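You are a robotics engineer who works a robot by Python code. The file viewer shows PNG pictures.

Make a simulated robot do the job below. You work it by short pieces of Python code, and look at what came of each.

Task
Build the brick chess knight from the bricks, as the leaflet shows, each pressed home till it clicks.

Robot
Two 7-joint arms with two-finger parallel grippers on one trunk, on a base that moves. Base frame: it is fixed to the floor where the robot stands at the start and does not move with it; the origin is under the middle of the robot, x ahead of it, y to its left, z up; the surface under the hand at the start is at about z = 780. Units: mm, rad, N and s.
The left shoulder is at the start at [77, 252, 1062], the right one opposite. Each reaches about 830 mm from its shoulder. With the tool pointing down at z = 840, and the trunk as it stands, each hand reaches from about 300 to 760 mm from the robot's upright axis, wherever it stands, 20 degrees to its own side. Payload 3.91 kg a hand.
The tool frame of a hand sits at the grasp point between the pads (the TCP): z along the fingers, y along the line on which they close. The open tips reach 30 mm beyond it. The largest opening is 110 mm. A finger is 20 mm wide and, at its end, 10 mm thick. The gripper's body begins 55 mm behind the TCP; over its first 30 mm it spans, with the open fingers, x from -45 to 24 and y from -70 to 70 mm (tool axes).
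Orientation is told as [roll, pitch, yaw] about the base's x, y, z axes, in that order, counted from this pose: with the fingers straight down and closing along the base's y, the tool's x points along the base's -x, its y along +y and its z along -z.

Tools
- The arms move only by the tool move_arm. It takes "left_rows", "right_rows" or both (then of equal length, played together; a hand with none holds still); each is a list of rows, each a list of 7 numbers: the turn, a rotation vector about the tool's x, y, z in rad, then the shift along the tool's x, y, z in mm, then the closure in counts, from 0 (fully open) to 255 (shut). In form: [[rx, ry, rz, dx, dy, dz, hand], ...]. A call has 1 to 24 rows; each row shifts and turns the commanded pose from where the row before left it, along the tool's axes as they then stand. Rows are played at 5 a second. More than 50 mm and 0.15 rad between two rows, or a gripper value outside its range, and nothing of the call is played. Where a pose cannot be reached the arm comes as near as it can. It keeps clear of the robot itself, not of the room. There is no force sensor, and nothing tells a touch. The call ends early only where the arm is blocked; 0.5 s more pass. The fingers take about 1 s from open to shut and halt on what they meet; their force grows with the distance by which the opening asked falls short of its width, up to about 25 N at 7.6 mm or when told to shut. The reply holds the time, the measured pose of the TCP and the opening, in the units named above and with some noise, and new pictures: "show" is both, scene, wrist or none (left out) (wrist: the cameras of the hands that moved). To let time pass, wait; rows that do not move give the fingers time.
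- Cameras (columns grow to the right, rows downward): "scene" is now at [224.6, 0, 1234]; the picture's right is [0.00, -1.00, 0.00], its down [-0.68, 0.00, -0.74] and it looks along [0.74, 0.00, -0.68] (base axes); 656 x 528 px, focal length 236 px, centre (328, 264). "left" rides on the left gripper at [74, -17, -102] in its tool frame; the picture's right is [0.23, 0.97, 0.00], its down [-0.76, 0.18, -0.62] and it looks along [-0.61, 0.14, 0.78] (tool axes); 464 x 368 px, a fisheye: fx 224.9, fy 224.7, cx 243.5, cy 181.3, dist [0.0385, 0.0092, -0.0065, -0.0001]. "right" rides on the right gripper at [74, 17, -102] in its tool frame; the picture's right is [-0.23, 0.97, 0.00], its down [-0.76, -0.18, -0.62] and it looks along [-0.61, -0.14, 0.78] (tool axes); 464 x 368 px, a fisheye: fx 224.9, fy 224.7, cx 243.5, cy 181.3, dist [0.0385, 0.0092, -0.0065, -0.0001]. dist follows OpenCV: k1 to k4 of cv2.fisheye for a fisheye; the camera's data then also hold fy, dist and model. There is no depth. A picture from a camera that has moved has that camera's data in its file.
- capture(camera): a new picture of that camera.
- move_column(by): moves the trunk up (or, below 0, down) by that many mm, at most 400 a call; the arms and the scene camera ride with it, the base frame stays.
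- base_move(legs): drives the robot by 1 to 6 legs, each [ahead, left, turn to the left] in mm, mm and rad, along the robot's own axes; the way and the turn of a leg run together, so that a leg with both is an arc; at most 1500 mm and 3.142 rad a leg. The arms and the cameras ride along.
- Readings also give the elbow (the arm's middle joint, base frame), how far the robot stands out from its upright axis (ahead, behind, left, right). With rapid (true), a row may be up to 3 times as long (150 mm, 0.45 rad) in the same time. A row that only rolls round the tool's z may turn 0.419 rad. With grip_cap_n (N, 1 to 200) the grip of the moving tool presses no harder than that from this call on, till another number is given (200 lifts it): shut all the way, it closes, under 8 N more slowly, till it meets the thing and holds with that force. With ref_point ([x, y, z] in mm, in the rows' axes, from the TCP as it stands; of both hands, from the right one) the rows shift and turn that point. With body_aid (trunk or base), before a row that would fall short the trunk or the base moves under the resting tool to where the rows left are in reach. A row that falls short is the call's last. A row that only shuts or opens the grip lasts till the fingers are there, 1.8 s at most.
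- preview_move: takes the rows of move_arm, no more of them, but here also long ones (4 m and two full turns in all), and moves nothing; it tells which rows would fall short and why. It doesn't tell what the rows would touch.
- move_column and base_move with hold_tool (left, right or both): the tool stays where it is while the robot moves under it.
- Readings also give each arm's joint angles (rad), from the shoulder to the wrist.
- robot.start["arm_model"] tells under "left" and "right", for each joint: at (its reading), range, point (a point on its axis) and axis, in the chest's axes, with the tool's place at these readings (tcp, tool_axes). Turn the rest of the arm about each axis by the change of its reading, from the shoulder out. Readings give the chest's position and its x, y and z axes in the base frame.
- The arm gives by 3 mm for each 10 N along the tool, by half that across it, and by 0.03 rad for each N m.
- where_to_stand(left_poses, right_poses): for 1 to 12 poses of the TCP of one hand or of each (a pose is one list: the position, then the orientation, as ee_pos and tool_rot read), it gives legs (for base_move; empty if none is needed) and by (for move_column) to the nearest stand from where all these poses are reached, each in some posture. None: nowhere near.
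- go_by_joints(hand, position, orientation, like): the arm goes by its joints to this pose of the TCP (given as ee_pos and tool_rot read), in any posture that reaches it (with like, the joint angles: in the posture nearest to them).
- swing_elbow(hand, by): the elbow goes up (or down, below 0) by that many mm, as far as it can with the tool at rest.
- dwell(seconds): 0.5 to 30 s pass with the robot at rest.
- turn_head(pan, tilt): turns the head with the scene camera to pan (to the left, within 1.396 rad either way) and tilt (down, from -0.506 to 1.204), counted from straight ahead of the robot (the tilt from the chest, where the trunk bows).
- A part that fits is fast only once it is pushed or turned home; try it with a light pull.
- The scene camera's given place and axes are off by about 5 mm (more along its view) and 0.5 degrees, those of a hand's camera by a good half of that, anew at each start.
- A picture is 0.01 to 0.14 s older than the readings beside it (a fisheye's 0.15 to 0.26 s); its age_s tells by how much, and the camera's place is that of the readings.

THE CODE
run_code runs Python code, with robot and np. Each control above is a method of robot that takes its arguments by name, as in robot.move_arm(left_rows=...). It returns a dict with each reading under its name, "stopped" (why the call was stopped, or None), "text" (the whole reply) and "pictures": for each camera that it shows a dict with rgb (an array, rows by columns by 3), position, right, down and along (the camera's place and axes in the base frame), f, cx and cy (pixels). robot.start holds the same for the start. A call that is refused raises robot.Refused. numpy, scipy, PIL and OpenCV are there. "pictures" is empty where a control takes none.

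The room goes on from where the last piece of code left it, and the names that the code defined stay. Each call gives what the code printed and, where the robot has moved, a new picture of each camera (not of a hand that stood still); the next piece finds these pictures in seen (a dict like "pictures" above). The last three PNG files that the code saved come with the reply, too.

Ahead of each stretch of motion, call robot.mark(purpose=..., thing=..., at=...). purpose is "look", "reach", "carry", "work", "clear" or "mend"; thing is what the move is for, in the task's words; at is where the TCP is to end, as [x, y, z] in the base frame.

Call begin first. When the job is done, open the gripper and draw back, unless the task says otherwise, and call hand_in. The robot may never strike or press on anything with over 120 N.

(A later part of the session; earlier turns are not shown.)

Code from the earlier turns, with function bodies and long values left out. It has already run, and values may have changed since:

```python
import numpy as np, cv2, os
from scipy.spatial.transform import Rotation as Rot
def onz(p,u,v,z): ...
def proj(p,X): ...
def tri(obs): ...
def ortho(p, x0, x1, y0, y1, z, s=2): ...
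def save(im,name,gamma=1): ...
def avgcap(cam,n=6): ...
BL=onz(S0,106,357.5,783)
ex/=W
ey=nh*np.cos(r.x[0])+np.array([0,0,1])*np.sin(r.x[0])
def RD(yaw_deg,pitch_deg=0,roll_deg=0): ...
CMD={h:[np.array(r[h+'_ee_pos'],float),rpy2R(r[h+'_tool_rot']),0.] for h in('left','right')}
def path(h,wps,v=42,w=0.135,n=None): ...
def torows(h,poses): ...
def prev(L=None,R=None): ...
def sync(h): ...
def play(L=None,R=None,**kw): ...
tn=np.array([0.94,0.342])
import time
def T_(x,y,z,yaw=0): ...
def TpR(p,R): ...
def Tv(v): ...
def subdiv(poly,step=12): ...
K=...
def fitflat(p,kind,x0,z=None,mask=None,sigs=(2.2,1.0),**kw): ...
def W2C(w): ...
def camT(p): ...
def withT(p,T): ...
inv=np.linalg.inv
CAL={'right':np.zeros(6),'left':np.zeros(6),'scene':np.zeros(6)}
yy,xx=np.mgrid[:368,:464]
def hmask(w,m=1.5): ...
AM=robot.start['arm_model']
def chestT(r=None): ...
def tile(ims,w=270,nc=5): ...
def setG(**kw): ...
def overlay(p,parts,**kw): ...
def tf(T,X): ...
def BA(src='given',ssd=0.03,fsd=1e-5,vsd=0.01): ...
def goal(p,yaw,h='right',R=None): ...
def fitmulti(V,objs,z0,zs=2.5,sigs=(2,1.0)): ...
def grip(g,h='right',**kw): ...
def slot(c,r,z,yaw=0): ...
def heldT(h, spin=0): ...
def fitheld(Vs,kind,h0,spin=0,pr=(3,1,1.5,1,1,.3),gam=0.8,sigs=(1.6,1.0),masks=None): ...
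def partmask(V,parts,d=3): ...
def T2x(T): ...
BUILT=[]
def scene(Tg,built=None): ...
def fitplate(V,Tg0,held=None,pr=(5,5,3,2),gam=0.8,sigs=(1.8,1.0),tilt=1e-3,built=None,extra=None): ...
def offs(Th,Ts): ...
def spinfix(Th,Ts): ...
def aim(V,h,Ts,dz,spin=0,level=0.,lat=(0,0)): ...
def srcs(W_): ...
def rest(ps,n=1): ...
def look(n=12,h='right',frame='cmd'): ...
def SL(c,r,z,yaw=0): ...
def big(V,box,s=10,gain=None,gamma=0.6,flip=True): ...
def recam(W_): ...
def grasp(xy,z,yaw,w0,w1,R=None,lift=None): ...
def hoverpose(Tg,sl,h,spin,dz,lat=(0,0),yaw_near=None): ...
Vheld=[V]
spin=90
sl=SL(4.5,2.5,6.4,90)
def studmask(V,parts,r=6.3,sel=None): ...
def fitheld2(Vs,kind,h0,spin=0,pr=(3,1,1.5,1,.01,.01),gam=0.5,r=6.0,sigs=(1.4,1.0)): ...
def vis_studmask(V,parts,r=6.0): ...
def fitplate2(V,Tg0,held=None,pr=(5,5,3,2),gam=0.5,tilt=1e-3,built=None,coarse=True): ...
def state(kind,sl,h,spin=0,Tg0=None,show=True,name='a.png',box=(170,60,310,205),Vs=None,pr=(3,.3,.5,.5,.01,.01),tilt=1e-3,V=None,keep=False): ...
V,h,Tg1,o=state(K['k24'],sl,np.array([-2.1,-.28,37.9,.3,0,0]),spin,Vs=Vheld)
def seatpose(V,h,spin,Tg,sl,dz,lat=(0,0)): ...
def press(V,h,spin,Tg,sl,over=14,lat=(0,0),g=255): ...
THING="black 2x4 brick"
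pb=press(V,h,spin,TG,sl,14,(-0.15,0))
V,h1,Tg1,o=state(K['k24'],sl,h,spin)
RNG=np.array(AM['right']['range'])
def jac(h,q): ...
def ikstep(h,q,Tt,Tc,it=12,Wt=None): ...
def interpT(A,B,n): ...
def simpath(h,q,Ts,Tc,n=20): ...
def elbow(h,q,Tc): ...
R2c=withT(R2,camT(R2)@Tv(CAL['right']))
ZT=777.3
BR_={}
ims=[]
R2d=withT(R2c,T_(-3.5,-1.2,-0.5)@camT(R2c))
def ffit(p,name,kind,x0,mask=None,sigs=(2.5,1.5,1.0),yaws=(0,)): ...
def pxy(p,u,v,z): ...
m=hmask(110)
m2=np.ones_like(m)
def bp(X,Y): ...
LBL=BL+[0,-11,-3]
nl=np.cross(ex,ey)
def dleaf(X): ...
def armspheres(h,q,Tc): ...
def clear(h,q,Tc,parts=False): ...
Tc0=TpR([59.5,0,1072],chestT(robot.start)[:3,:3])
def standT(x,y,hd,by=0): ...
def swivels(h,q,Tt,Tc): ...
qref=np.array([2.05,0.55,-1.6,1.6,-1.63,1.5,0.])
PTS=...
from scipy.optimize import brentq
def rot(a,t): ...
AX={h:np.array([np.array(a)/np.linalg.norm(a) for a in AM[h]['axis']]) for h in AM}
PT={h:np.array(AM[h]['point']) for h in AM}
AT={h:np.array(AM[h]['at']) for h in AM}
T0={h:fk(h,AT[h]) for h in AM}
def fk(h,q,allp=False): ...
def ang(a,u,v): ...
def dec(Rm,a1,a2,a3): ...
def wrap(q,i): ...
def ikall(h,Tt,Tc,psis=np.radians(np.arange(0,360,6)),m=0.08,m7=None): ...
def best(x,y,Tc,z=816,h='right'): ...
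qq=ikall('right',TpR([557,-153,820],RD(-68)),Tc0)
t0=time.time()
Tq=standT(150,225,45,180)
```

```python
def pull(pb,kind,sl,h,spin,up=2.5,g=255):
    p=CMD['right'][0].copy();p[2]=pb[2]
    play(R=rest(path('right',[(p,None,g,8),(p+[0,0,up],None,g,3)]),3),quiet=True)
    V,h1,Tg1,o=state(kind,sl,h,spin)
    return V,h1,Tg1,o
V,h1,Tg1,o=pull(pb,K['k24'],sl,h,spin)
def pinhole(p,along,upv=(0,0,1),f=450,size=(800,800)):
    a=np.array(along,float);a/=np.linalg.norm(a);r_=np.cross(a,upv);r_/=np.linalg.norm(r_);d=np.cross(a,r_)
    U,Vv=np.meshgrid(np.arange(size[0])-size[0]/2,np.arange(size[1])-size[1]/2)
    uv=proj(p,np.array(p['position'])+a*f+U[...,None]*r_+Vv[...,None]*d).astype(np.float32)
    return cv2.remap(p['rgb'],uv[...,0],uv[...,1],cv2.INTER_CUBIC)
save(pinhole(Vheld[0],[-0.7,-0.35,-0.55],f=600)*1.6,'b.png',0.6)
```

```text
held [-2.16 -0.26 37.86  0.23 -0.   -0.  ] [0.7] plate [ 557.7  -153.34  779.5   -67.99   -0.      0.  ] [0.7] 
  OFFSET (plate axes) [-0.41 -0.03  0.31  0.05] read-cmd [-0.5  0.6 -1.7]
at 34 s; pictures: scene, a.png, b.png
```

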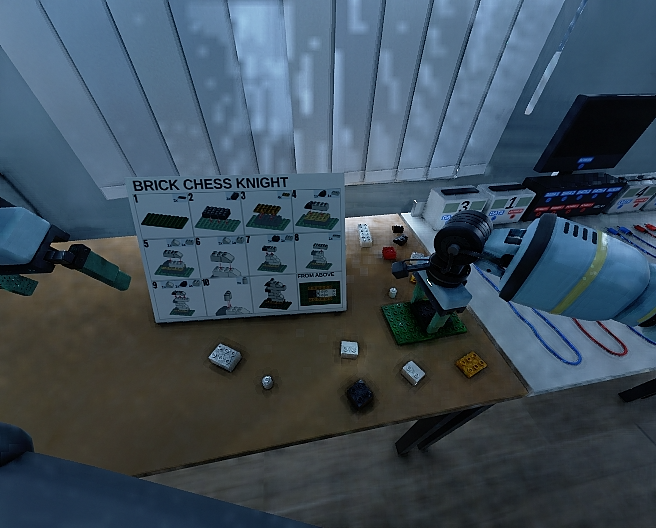

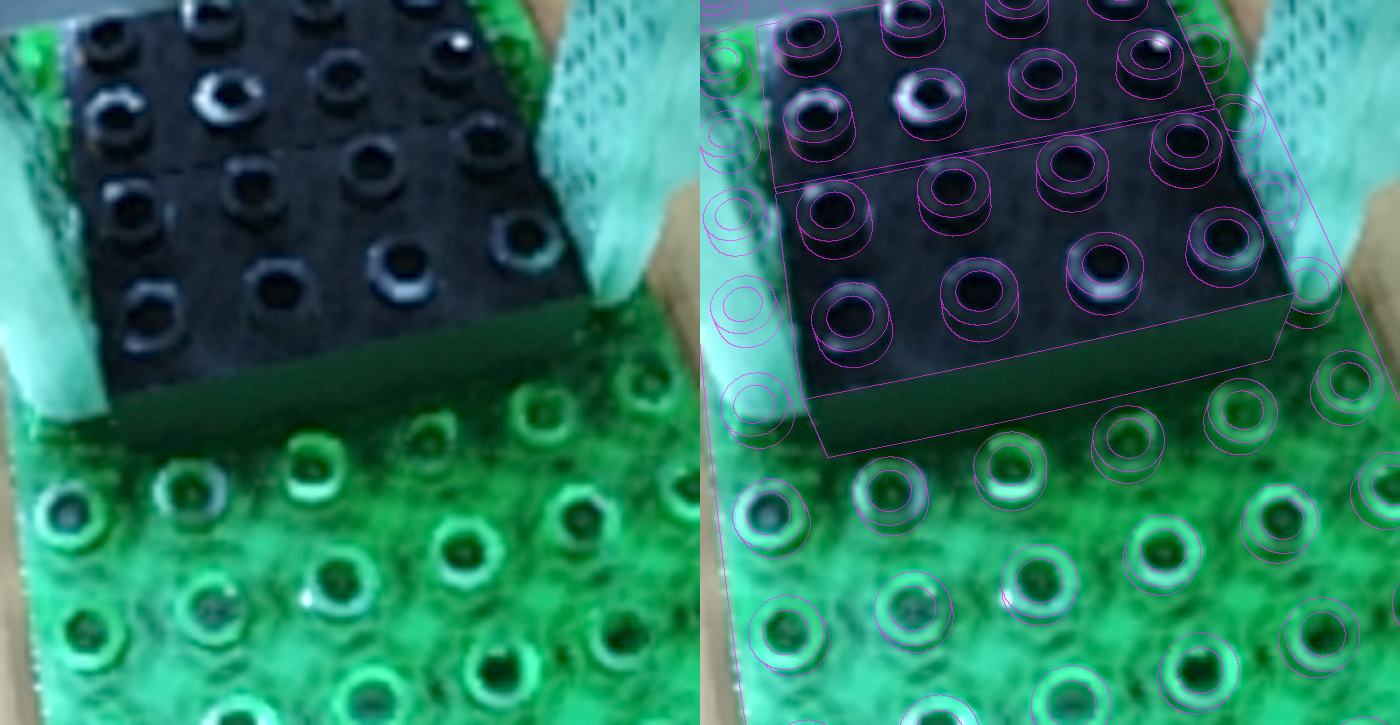

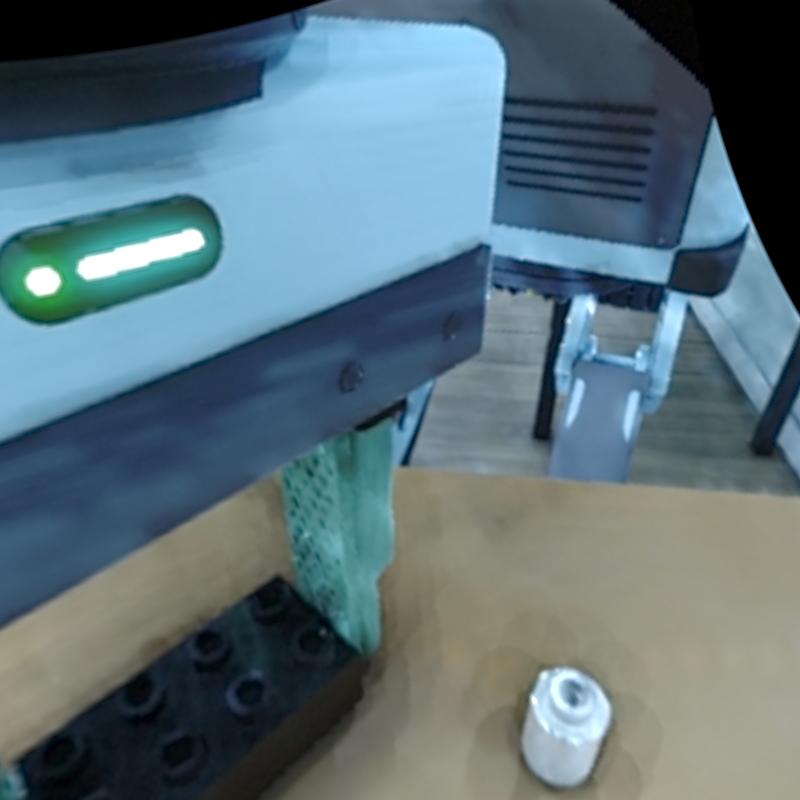

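```python
def release(pb,w,thing=None):
    p=CMD['right'][0].copy();p[2]=pb[2]-0.3;Rm=CMD['right'][1]
    robot.mark(purpose="clear",thing=thing or THING,at=[float(p[0]),float(p[1]),float(p[2]+45)])
    play(R=[(p,Rm,CMD['right'][2]),(p,Rm,W2C(w))],quiet=True)
    return p
BUILT.append(('k2',K['k24'],sl)); TG=T_(557.7,-153.3,777.3,-68.0)
p0=release(pb,76)
Rp=path('right',[(p0+[0,0,16],None,None),(p0+[-4,-10,55],RD(-74),W2C(80)),([495,-338,960],RD(-135),W2C(88))],w=0.148)
prev(R=Rp)
robot.mark(purpose="reach",thing="black 2x4 brick behind the leaflet",at=[690,485,816])
play(R=Rp)
last=robot.move_column(by=170);print(last['text'])
```

```text
every row is in reach
right t 37.0 pos [ 493.9 -338.2  959.5] err [-1.1 -0.2 -0.5] rpy [   0.1    0.1 -135.2] rerr [-0.   -0.16 -0.16] w 88.1 q [2.26, 1.073, -1.471, 1.847, -1.456, 1.756, 0.003]
t: 39.9
left_ee_pos: [363.1, 374.8, 1190.5]
left_tool_rot: [-0.007, -0.341, 0.261]
left_gripper_width: 109.8
left_joint angles: [1.506, 1.342, -0.784, 2.272, -1.606, 1.855, -2.032]
left_elbow: [120.9, 571.0, 1232.4]
right_ee_pos: [495.7, -337.6, 1127.0]
right_tool_rot: [-0.001, 0.002, -2.354]
right_gripper_width: 88.1
right_joint angles: [1.688, 0.913, -1.189, 1.609, -1.621, 1.873, -0.11]
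right_elbow: [246.5, -499.4, 1226.3]
trunk travel left (down, up): [-495.0, 19.0]
robot x, y, heading: [0.4, 0.2, 0.0]
stands out: [586.0, 280.0, 645.0, 574.0]
chest position: [3.2, 0.7, 1243.8]
chest axes: [[0.9761, 0.0, -0.2172], [0.0, 1.0, 0.0], [0.2172, 0.0, 0.9761]]
head pan, tilt: [0.175, 0.756]
at 40 s; pictures: scene, right, left
```

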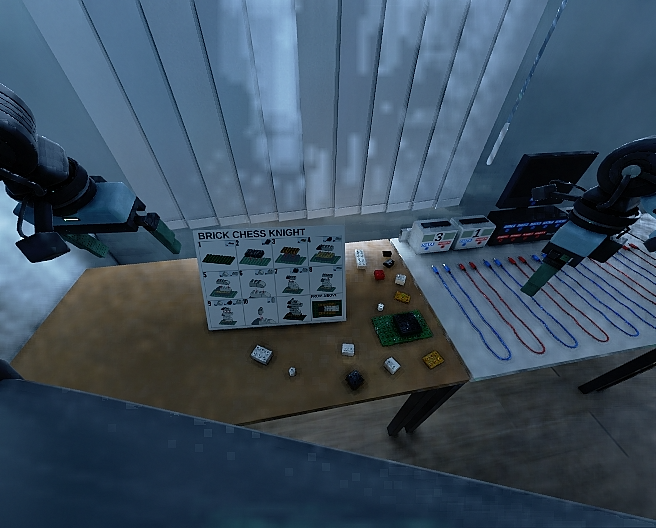

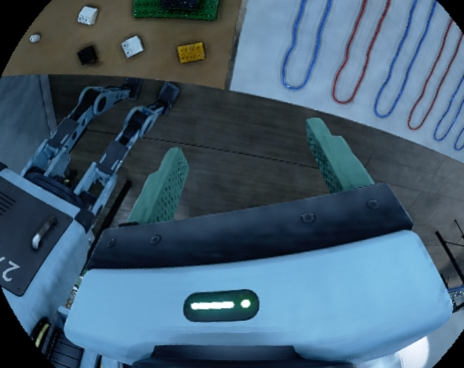

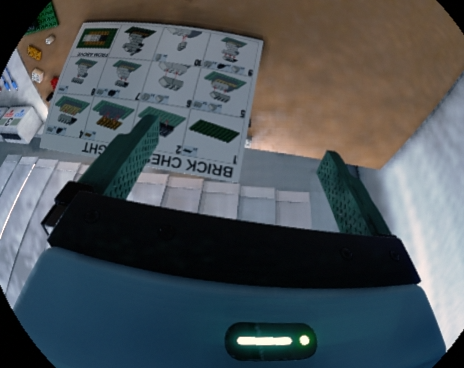

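```python
sync('right');sync('left')
S4=avgcap('scene',4);R4=avgcap('right',10);R4=withT(R4,camT(R4)@Tv(CAL['right']))
te=np.array([-0.342,0.94])
for u,v in((90,268),(12,362),(468,379),(240,425),(392,239)):X=onz(S4,u,v,777);print(X.round(),'normal',round(X[:2]@tn),'along',round(X[:2]@te))
for u,v in((170,226),(150,232)):X=onz(S4,u,v,0);print('floor',X.round(),'normal',round(X[:2]@tn),'along',round(X[:2]@te))
save(pinhole(R4,[-0.55,0.25,-0.55],f=620,size=(1000,1000))*1.6,'a.png',0.6)
save(big(S4,(0,100,260,420),4,flip=False),'b.png')
Tc1=chestT()
def standT(x,y,hd): return T_(x,y,0,hd)@Tc1
def best(x,y,Tc,z=816,h='right',m=0.3):
    qs=[q for q in ikall(h,TpR([x,y,z],RD(0)),Tc,m=0.08) if (-2.57+m<q[2]<0.3 and q[1]<2.3)]
    if not qs:return None
    c=[clear(h,q,Tc,True)[0] for q in qs];i=int(np.argmax(c));return round(c[i]),qs[i]
for st in[(150,300,60),(150,225,60),(170,225,60),(150,225,70),(150,150,70),(150,150,80),(180,180,60),(180,180,70),(150,200,80)]:
    Tq=standT(*st);print(st,round(np.dot(st[:2],tn)),tf(Tq,[20,-252,0]).round(),{n:(lambda b:b and b[0])(best(*xy,Tq)) for n,xy in PTS.items()})
for d in (860,900,940,980,1020):
    x_,y_=np.array([772,280])+tn*(d-821)
    o=robot.where_to_stand(right_poses=[[x_,y_,812,0,0,-0.5]]);lg=o.get('legs')
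    print(d,o['text'].replace('\n',' | '), None if not lg else round(float(np.dot(lg[0][:2],tn))))
```

```text
[ 616. 1051.  777.] normal 938 along 777
[258. 929. 777.] normal 560 along 785
[ 430. -306.  777.] normal 300 along -435
[229. 241. 777.] normal 298 along 148
[1013. -121.  777.] normal 910 along -460
floor [1899. 2031.    0.] normal 2480 along 1260
floor [1766. 2163.    0.] normal 2399 along 1429
(150, 300, 60) 244 [ 379.  194. 1239.] {'k24c': 49, 'w23b': 79, 'ws3': 84, 'y4': 84, 'w22b': 77, 'y3': 84, 'w24': 89, 'ks2': None, 'plate': 87, 'y1': 110, 'ws2': 97, 'ws1': 69, 'k22': 85, 'r1': None, 'w23a': None}
(150, 225, 60) 218 [ 379.  119. 1239.] {'k24c': 42, 'w23b': 55, 'ws3': 72, 'y4': 64, 'w22b': 71, 'y3': 78, 'w24': 87, 'ks2': 91, 'plate': 136, 'y1': 136, 'ws2': None, 'ws1': None, 'k22': None, 'r1': None, 'w23a': None}
(170, 225, 60) 237 [ 399.  119. 1239.] {'k24c': 49, 'w23b': 70, 'ws3': 80, 'y4': 69, 'w22b': 77, 'y3': 84, 'w24': 95, 'ks2': 109, 'plate': 119, 'y1': 120, 'ws2': 127, 'ws1': None, 'k22': None, 'r1': None, 'w23a': None}
(150, 225, 70) 218 [ 394.  160. 1239.] {'k24c': 52, 'w23b': 81, 'ws3': 91, 'y4': 86, 'w22b': 79, 'y3': 87, 'w24': 95, 'ks2': 75, 'plate': None, 'y1': 102, 'ws2': 77, 'ws1': 41, 'k22': 107, 'r1': None, 'w23a': None}
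(150, 150, 70) 192 [ 394.   85. 1239.] {'k24c': 41, 'w23b': 48, 'ws3': 72, 'y4': 66, 'w22b': 74, 'y3': 81, 'w24': 91, 'ks2': 118, 'plate': 100, 'y1': 113, 'ws2': 118, 'ws1': None, 'k22': None, 'r1': None, 'w23a': -10}
(150, 150, 80) 192 [ 401.  129. 1239.] {'k24c': 52, 'w23b': 76, 'ws3': 90, 'y4': 85, 'w22b': 79, 'y3': 87, 'w24': 96, 'ks2': 83, 'plate': 53, 'y1': 91, 'ws2': 82, 'ws1': None, 'k22': 112, 'r1': None, 'w23a': None}
(180, 180, 60) 231 [ 409.   74. 1239.] {'k24c': 44, 'w23b': 50, 'ws3': 76, 'y4': 71, 'w22b': 76, 'y3': 84, 'w24': 94, 'ks2': 143, 'plate': 145, 'y1': 147, 'ws2': 143, 'ws1': None, 'k22': None, 'r1': None, 'w23a': 116}
(180, 180, 70) 231 [ 424.  115. 1239.] {'k24c': 57, 'w23b': 83, 'ws3': 87, 'y4': 90, 'w22b': 83, 'y3': 91, 'w24': 103, 'ks2': 127, 'plate': None, 'y1': 105, 'ws2': 102, 'ws1': None, 'k22': None, 'r1': None, 'w23a': None}
(150, 200, 80) 209 [ 401.  179. 1239.] {'k24c': 56, 'w23b': 89, 'ws3': 107, 'y4': 90, 'w22b': 82, 'y3': 90, 'w24': 99, 'ks2': 64, 'plate': 49, 'y1': 68, 'ws2': 67, 'ws1': 26, 'k22': 67, 'r1': None, 'w23a': None}
860 legs: [[225.0, 225.0, 0.0], [0.0, 0.0, 0.524]] | by: -100.0 288
900 legs: [[225.0, 300.0, 0.0], [0.0, 0.0, 0.524]] | by: -100.0 314
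940 legs: [[150.0, 300.0, 0.0], [0.0, 0.0, 1.047]] | by: -100.0 244
980 legs: [[150.0, 300.0, 0.0], [0.0, 0.0, 1.047]] | by: -100.0 244
1020 legs: [[150.0, 300.0, 0.0], [0.0, 0.0, 1.047]] | by: -100.0 244
at 40 s; pictures: scene, a.png, b.png
```

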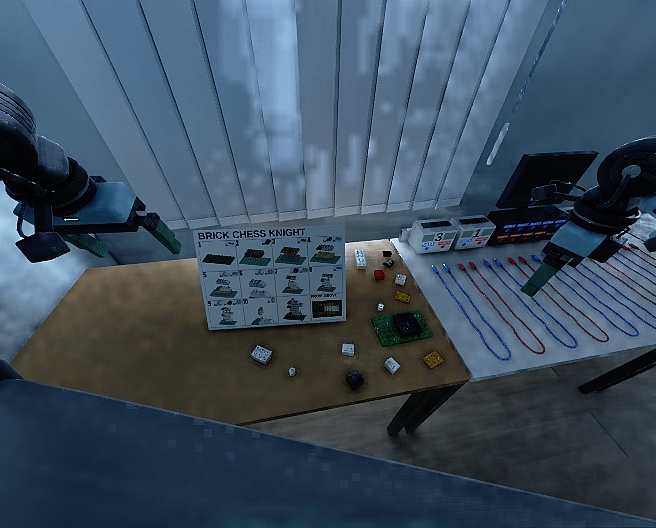

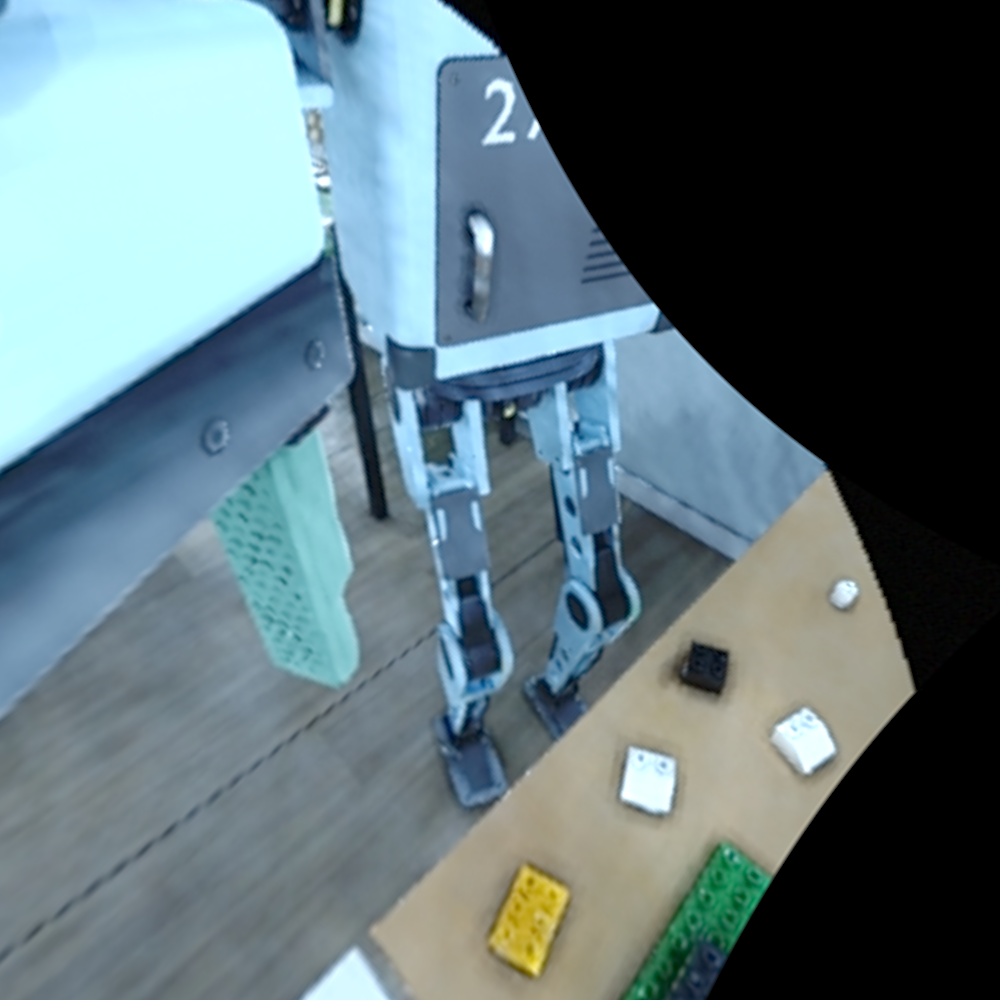

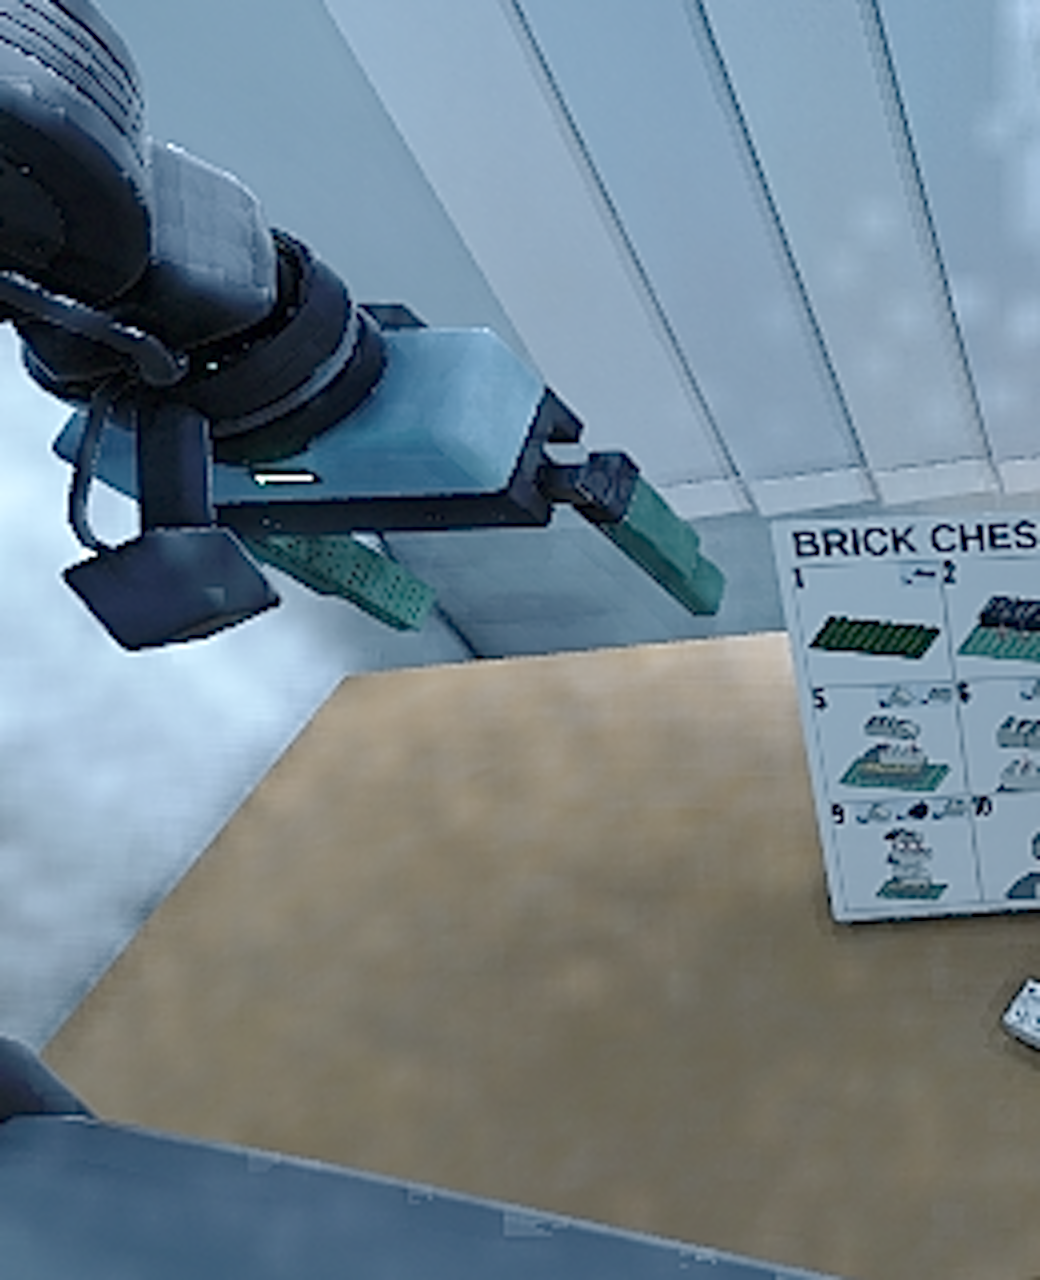

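```python
a=np.array([-0.55,0.25,-0.55]);a/=np.linalg.norm(a);r_=np.cross(a,[0,0,1]);r_/=np.linalg.norm(r_);d_=np.cross(a,r_)
pc=dict(position=np.array(R4['position']),right=r_,down=d_,along=a,f=620,cx=500,cy=500)
My=np.array([1,-1,1]);pm={k:(v*My if isinstance(v,np.ndarray) else v) for k,v in pc.items()}
for n,(A,B) in dict(thightop=((455,493),(592,449)),thighbot=((465,573),(600,528)),knee=((482,660),(615,605)),fork=((440,462),(592,430)),forktop=((436,405),(585,375)),chestbot=((437,378),(658,333)),ankle=((462,725),(560,690)),forkouter=((413,497),(617,447)),forkinner=((485,490),(566,468))).items():
    X,e=tri([(pc,*A),(pm,*B)]);print(n,X.round(),e[0])
# reach probes that tell whether there is room at this trunk height
for pose in ([690,485,816,0,0,-1.3],[738,530,816,0,0,-1.3]):
    print(robot.where_to_stand(right_poses=[pose,[557,-153,830,0,0,-1.2],[802,219,816,0,0,-1]])['text'].replace('\n',' | '))
print(robot.where_to_stand(right_poses=[[850,350,1150,0,0,-1.3]])['text'].replace('\n',' | '))
print(robot.where_to_stand(right_poses=[[930,350,1150,0,0,-1.3]])['text'].replace('\n',' | '))
print(robot.where_to_stand(right_poses=[[800,350,1250,0,0,-1.3]])['text'].replace('\n',' | '))
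print(robot.where_to_stand(right_poses=[[880,350,1250,0,-0.5,0.3]])['text'].replace('\n',' | '))
```

```text
thightop [ -10. -103.  704.] [-0.5 -1.8]
thighbot [  26. -108.  583.] [0.1 0.4]
knee [  89. -113.  467.] [-0.5 -1.6]
fork [ -33. -111.  730.] [1.5 5. ]
forktop [ -53. -104.  805.] [0.9 3.4]
chestbot [  45. -132.  905.] [0.9 3.3]
ankle [ -33. -110.   48.] [1.  2.8]
forkouter [ -26. -153.  691.] [1.5 4.7]
forkinner [ -8. -61. 690.] [0.3 1. ]
legs: [[225.0, 300.0, 0.0], [0.0, 0.0, 0.524]] | by: -100.0
legs: [[150.0, 450.0, 0.0], [0.0, 0.0, 0.524]] | by: -100.0
legs: [[150.0, 300.0, 0.0], [0.0, 0.0, 1.047]] | by: -100.0
legs: [[150.0, 300.0, 0.0], [0.0, 0.0, 1.047]] | by: -100.0
legs: [[150.0, 300.0, 0.0], [0.0, 0.0, 1.047]] | by: -100.0
legs: [[225.0, 300.0, 0.0], [0.0, 0.0, 0.524]] | by: -100.0
at 40 s; pictures: scene
```

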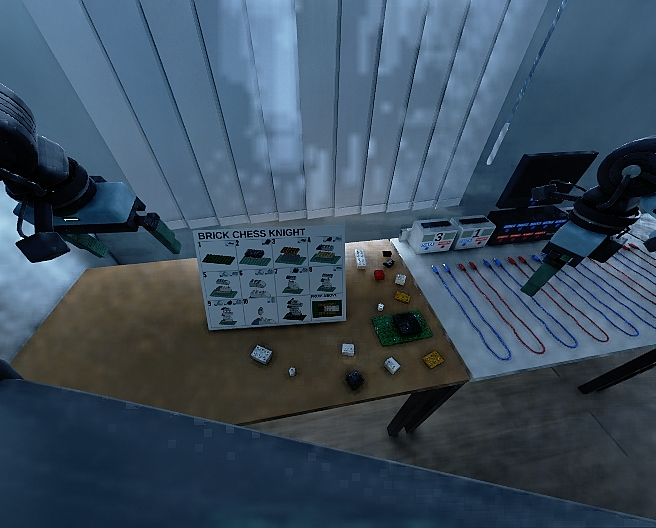

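```python
def chestat(by):
    s=by/170;tilt=np.radians(32.3+(12.55-32.3)*s);x=59+(3.2-59)*s+6*s*(1-s)*4*0.5
    return TpR([x,0,1072.4+171.4*s],Rot.from_rotvec([0,tilt,0]).as_matrix())
def standof(by,hd,al,marg=20):
    rel=np.radians(hd-20);xf=-25-(170-by)*0.2
    nrm=298-marg-(xf*np.cos(rel)+158*np.sin(rel));xy=tn*nrm+te*al
    return xy,T_(xy[0],xy[1],0,hd)@chestat(by)
P2={k:PTS[k] for k in('k24c','w23b','ws3','y4','w22b','y3','w24','plate','y1')};P2['ks1']=(842,-114);P2['y2']=(681,-157)
for by in(110,170):
    for hd in(35,45,55,65):
        for al in(160,230,300):
            xy,Tq=standof(by,hd,al);rs={n:(lambda b:b and b[0])(best(*v,Tq)) for n,v in P2.items()}
            print(by,hd,al,xy.round(),tf(Tq,[20,-252,0]).round(),list(rs.values()))
print(list(P2))
```

```text
110 35 160 [202. 244.] [ 383.   63. 1177.] [32, 22, 42, 49, 42, 30, 63, 151, 232, 147, 144]
110 35 230 [178. 310.] [ 359.  129. 1177.] [34, 45, 43, 40, 26, 8, 57, 151, 238, 113, 144]
110 35 300 [154. 375.] [ 335.  194. 1177.] [31, 46, 47, 24, 5, 48, 50, 151, 244, 57, 136]
110 45 160 [175. 234.] [ 385.   87. 1177.] [38, 36, 48, 48, 39, 62, 73, 151, 195, 139, 144]
110 45 230 [151. 300.] [ 361.  153. 1177.] [37, 52, 45, 37, 56, 63, 67, 151, 185, 101, 144]
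110 45 300 [127. 366.] [ 337.  219. 1177.] [32, 48, 47, 18, 53, 58, 63, 151, 130, 35, 131]
110 55 160 [150. 225.] [ 382.  117. 1177.] [40, 43, 52, 42, 65, 71, 80, 151, 111, 126, 144]
110 55 230 [126. 291.] [ 358.  183. 1177.] [38, 42, 43, 68, 62, 68, 75, 135, 75, 82, 137]
110 55 300 [102. 356.] [ 334.  248. 1177.] [28, 46, 41, 66, 60, 66, 62, 98, 68, None, 123]
110 65 160 [126. 216.] [ 373.  150. 1177.] [40, 47, 50, 74, 67, 74, 81, 101, 57, 107, 117]
110 65 230 [102. 282.] [ 349.  216. 1177.] [45, 53, 86, 71, 65, 72, 72, 48, 41, 50, 46]
110 65 300 [ 78. 348.] [ 325.  282. 1177.] [44, 75, 85, 69, 63, 67, 54, 35, 85, None, 8]
170 35 160 [191. 240.] [ 354.   46. 1239.] [11, None, 7, 42, 36, 31, 44, 151, 257, 140, 144]
170 35 230 [167. 306.] [ 330.  112. 1239.] [19, 10, 33, 34, 26, 24, 23, 151, 257, 99, 144]
170 35 300 [143. 371.] [ 306.  178. 1239.] [21, 30, 39, 32, 20, 16, 12, 151, 251, None, 133]
170 45 160 [165. 230.] [ 359.   68. 1239.] [22, -10, 32, 48, 38, 38, 46, 151, 248, 134, 144]
170 45 230 [141. 296.] [ 335.  134. 1239.] [26, 30, 46, 43, 33, 30, 25, 151, 224, 90, 144]
170 45 300 [117. 362.] [ 312.  200. 1239.] [25, 42, 47, 32, 17, 20, 16, 151, 183, None, 126]
170 55 160 [141. 221.] [ 360.   96. 1239.] [30, 27, 48, 51, 43, 68, 75, 151, 175, 120, 144]
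170 55 230 [117. 287.] [ 336.  161. 1239.] [30, 43, 53, 42, 60, 66, 60, 146, None, 71, 125]
170 55 300 [ 93. 353.] [ 312.  227. 1239.] [26, 49, 50, 36, 59, 62, 21, 115, 124, None, 78]
170 65 160 [118. 213.] [ 356.  127. 1239.] [35, 44, 61, 55, 65, 72, 76, 121, 117, 96, 113]
170 65 230 [ 94. 279.] [ 332.  193. 1239.] [34, 51, 62, 69, 64, 69, 64, 77, 114, 30, 66]
170 65 300 [ 70. 345.] [ 308.  259. 1239.] [41, 50, 54, 67, 61, 62, 25, 70, 123, None, 49]
['k24c', 'w23b', 'ws3', 'y4', 'w22b', 'y3', 'w24', 'plate', 'y1', 'ks1', 'y2']
at 40 s; pictures: none, as the robot has not moved
```

```python
qL=last['left_joint angles'];qR=last['right_joint angles']
def along_ext(q,x,y,hd):
    s=armspheres('left',q,T_(x,y,0,hd)@Tc1);return round((s[:,:2]@te+s[:,3]).max()),round((dleaf(s[:,:3])-s[:,3]).min())
print(along_ext(qL,122,243,58),along_ext(qL,0,0,30))
for p,Rm in (([380,200,1100],RD(-10,-35)),([380,150,1050],RD(-20,-35)),([350,200,950],RD(0,-20)),([330,230,900],RD(0,-20)),([380,120,1000],RD(-20,-30))):
    q=simpath('left',qL,[TpR(p,Rm)],Tc1);print(p,q.round(2),elbow('left',q,Tc1).round(),along_ext(q,122,243,58))
    qs=ikall('left',TpR(p,Rm),Tc1);E=np.array([elbow('left',q,Tc1) for q in qs]);i=np.argmin(np.abs(E[:,2]-(elbow('left',q,Tc1)[2]-130)));print('    down',E[i].round(),qs[i].round(2),along_ext(qs[i],122,243,58))
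```

```text
(782, 586) (654, 400)
[380, 200, 1100] [ 1.36  0.95 -1.03  2.51 -2.16  1.68 -1.94] [ 223.  509. 1164.] (795, 390)
Traceback (most recent call last):
  File "code54", line 8, in <module>
    qs=ikall('left',TpR(p,Rm),Tc1);E=np.array([elbow('left',q,Tc1) for q in qs]);i=np.argmin(np.abs(E[:,2]-(elbow('left',q,Tc1)[2]-130)));print('    down',E[i].round(),qs[i].round(2),along_ext(qs[i],122,243,58))
                                                                                                    ~^^^^^
IndexError: too many indices for array: array is 1-dimensional, but 2 were indexed
at 40 s; pictures: none, as the robot has not moved
```

```python
for p,Rm in (([400,200,950],RD(0,-20)),([400,150,950],RD(-10,-25)),([380,180,900],RD(0,-20)),([420,100,1000],RD(-20,-30)),([430,150,1000],RD(-10,-35))):
    q=simpath('left',qL,[TpR(p,Rm)],Tc1);E0=elbow('left',q,Tc1);print(p,q.round(2),E0.round(),along_ext(q,122,243,58),along_ext(q,0,0,0),along_ext(q,122,243,45))
    qs=ikall('left',TpR(p,Rm),Tc1)
    if not qs: continue
    E=np.array([elbow('left',q,Tc1) for q in qs])
    for dz in(100,170):
        i=np.argmin(np.abs(E[:,2]-(E0[2]-dz)));print('    down',E[i].round(),qs[i].round(2),along_ext(qs[i],122,243,58))
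```

```text
[400, 200, 950] [ 1.14  0.85 -1.22  2.23 -2.33  1.59 -1.89] [ 220.  485. 1103.] (775, 345) (451, 120) (790, 260)
    down [ 178.  437. 1008.] [ 0.73  0.64 -0.72  2.23 -2.53  1.85 -2.19] (711, 345)
    down [168. 418. 988.] [ 0.66  0.57 -0.63  2.23 -2.6   1.9  -2.27] (690, 345)
[400, 150, 950] [ 1.15  0.75 -1.28  2.24 -2.44  1.56 -1.96] [ 238.  460. 1090.] (766, 299) (420, 124) (774, 214)
    down [184. 408. 991.] [ 0.72  0.55 -0.79  2.24 -2.65  1.8  -2.31] (692, 299)
    down [159. 369. 958.] [ 0.59  0.41 -0.62  2.24 -2.77  1.88 -2.49] (646, 299)
[380, 180, 900] [ 1.05  0.8  -1.3   2.21 -2.48  1.54 -1.83] [ 215.  472. 1076.] (761, 310) (440, 121) (775, 230)
    down [147. 418. 977.] [ 0.58  0.58 -0.75  2.21 -2.71  1.78 -2.21] (676, 310)
    down [133. 399. 960.] [ 0.52  0.51 -0.66  2.21 -2.77  1.82 -2.3 ] (653, 310)
[420, 100, 1000] [ 1.26  0.64 -1.26  2.22 -2.39  1.56 -2.07] [ 272.  430. 1105.] (763, 267) (381, 133) (761, 177)
    down [ 231.  382. 1013.] [ 0.9   0.47 -0.85  2.22 -2.58  1.79 -2.37] (700, 267)
    down [196. 323. 963.] [ 0.7   0.27 -0.62  2.22 -2.77  1.92 -2.64] (632, 267)
[430, 150, 1000] [ 1.21  0.77 -1.23  2.28 -2.51  1.54 -1.96] [ 245.  464. 1106.] (773, 317) (422, 117) (781, 225)
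    down [ 201.  408. 1003.] [ 0.79  0.54 -0.75  2.28 -2.7   1.76 -2.33] (702, 317)
    down [190. 388. 984.] [ 0.72  0.47 -0.66  2.28 -2.76  1.8  -2.42] (680, 317)
at 40 s; pictures: none, as the robot has not moved
```

```python
Lp=path('left',[([400,165,950],RD(-8,-22),0)])
Rp=path('right',[([497,-338,1158],None,None)],n=len(Lp))
o=robot.preview_move(left_rows=torows('left',Lp),right_rows=torows('right',Rp));print(o['text'])
if 'every row' in o['text'] and 'short' not in o['text']:
    play(L=Lp,R=Rp)
    last=robot.swing_elbow(hand='left',by=-125);print(last['text'])
    print(along_ext(last['left_joint angles'],122,243,58),along_ext(last['left_joint angles'],0,0,15))
```

```text
every row is in reach
left t 42.2 pos [400.5 162.8 948.8] err [ 0.5 -2.2 -1.2] rpy [  0.6 -22.2  -8.3] rerr [ 0.49 -0.3  -0.09] w 109.8 q [1.115, 0.768, -1.229, 2.215, -2.391, 1.583, -1.986]
right t 42.2 pos [ 496.8 -339.  1160.8] err [-0.2 -1.   2.8] rpy [  -0.1    0.1 -134.9] rerr [0. 0. 0.] w 88.1 q [1.859, 0.915, -1.361, 1.567, -1.518, 1.84, -0.122]
t: 43.8
left_ee_pos: [400.5, 163.1, 949.0]
left_tool_rot: [0.008, -0.386, -0.145]
left_gripper_width: 109.8
left_joint angles: [0.613, 0.454, -0.625, 2.215, -2.704, 1.894, -2.447]
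left_elbow: [163.4, 383.0, 968.8]
right_ee_pos: [496.9, -339.1, 1160.7]
right_tool_rot: [-0.001, 0.002, -2.354]
right_gripper_width: 88.1
right_joint angles: [1.857, 0.915, -1.363, 1.567, -1.52, 1.84, -0.122]
right_elbow: [245.0, -497.5, 1266.8]
trunk travel left (down, up): [-495.0, 19.0]
robot x, y, heading: [0.3, 0.2, 0.0]
stands out: [586.0, 280.0, 457.0, 570.0]
chest position: [-0.3, 0.6, 1246.3]
chest axes: [[0.9787, 0.0, -0.2051], [0.0, 1.0, -0.0001], [0.2051, 0.0001, 0.9787]]
head pan, tilt: [0.175, 0.756]
(659, 311) (437, 156)
at 44 s; pictures: scene, right, left
```

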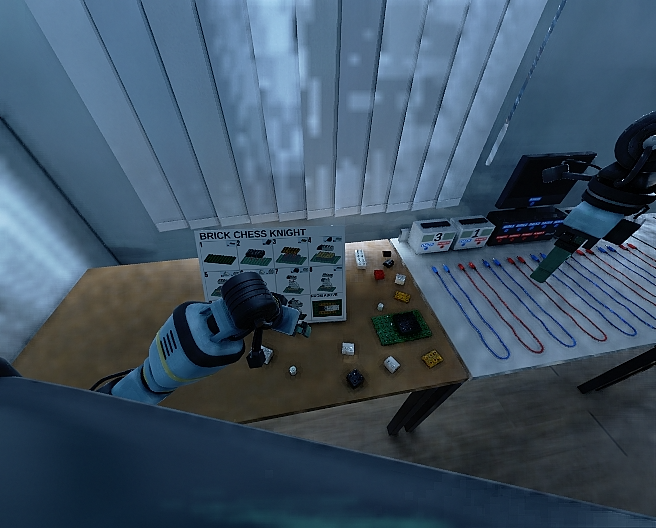

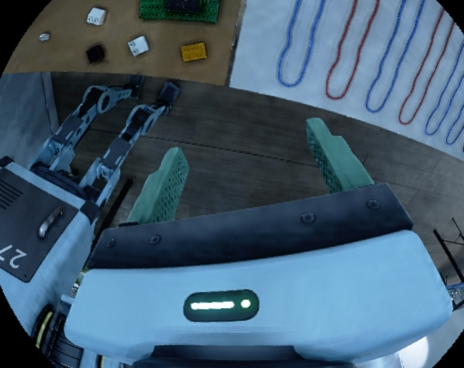

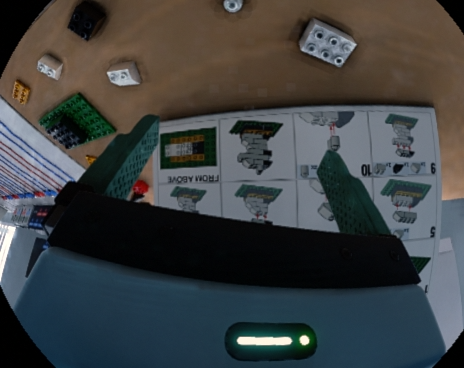

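```python
robot.mark(purpose="reach",thing="black 2x4 brick behind the leaflet",at=[690,485,816])
last=robot.base_move(legs=[[0,0,1.012],[269,26,0]]);print(last['text'])
sync('right');sync('left')
```

```text
t: 48.9
left_ee_pos: [202.2, 665.8, 948.8]
left_tool_rot: [0.009, -0.386, 0.855]
left_gripper_width: 109.8
left_joint angles: [0.614, 0.454, -0.628, 2.215, -2.704, 1.892, -2.445]
left_elbow: [-108.7, 583.7, 970.1]
right_ee_pos: [676.8, 475.5, 1160.8]
right_tool_rot: [0.0, 0.004, -1.354]
right_gripper_width: 88.1
right_joint angles: [1.857, 0.913, -1.363, 1.566, -1.52, 1.84, -0.122]
right_elbow: [673.6, 177.7, 1267.6]
trunk travel left (down, up): [-495.0, 19.0]
robot x, y, heading: [126.5, 243.5, 0.999]
stands out: [585.0, 280.0, 458.0, 570.0]
chest position: [123.6, 239.1, 1246.7]
chest axes: [[0.5292, 0.8234, -0.2046], [-0.8412, 0.5407, 0.0], [0.1107, 0.1721, 0.9788]]
head pan, tilt: [0.175, 0.756]
at 49 s; pictures: scene, right, left
```

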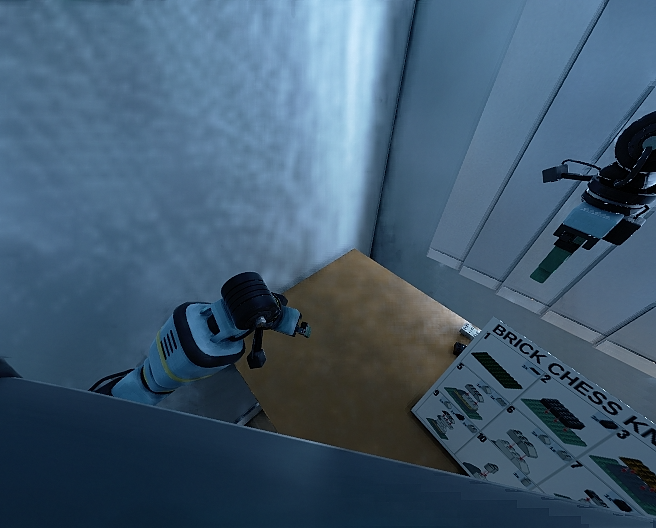

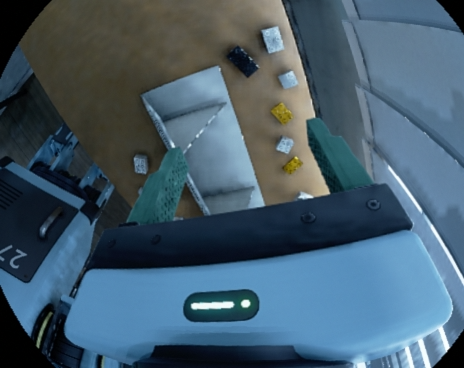

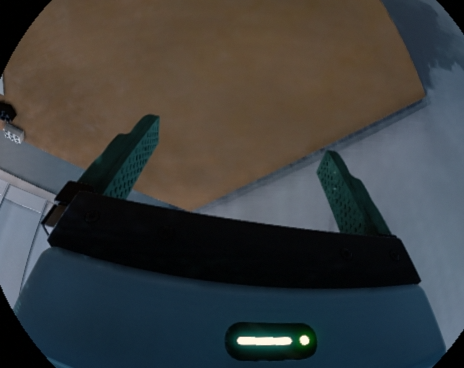

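```python
last=robot.turn_head(pan=-1.1,tilt=0.85);print(last['head pan, tilt'],last['stopped'])
V=look(14);S5=avgcap('scene',4);Tc=chestT()
save(ortho(V,380,920,0,640,790,2.1),'a.png',0.6)
def drawleaf(p,name,s=2):
    im=cv2.resize(255*(np.clip(p['rgb'],0,255)/255).astype(np.float32)**.6,None,fx=s,fy=s,interpolation=cv2.INTER_CUBIC)
    X=subdiv(np.array([LBL,LBL+422*ex,LBL+422*ex+298*ey,LBL+298*ey]),15)
    cv2.polylines(im,[np.round((proj(p,X)+.5)*s).astype(np.int32)],True,(255,0,255),1);save(im,name)
drawleaf(V,'b.png',3);drawleaf(S5,'c.png',2)
```

```text
[-1.098, 0.848] None
at 51 s; pictures: scene, a.png, b.png, c.png
```

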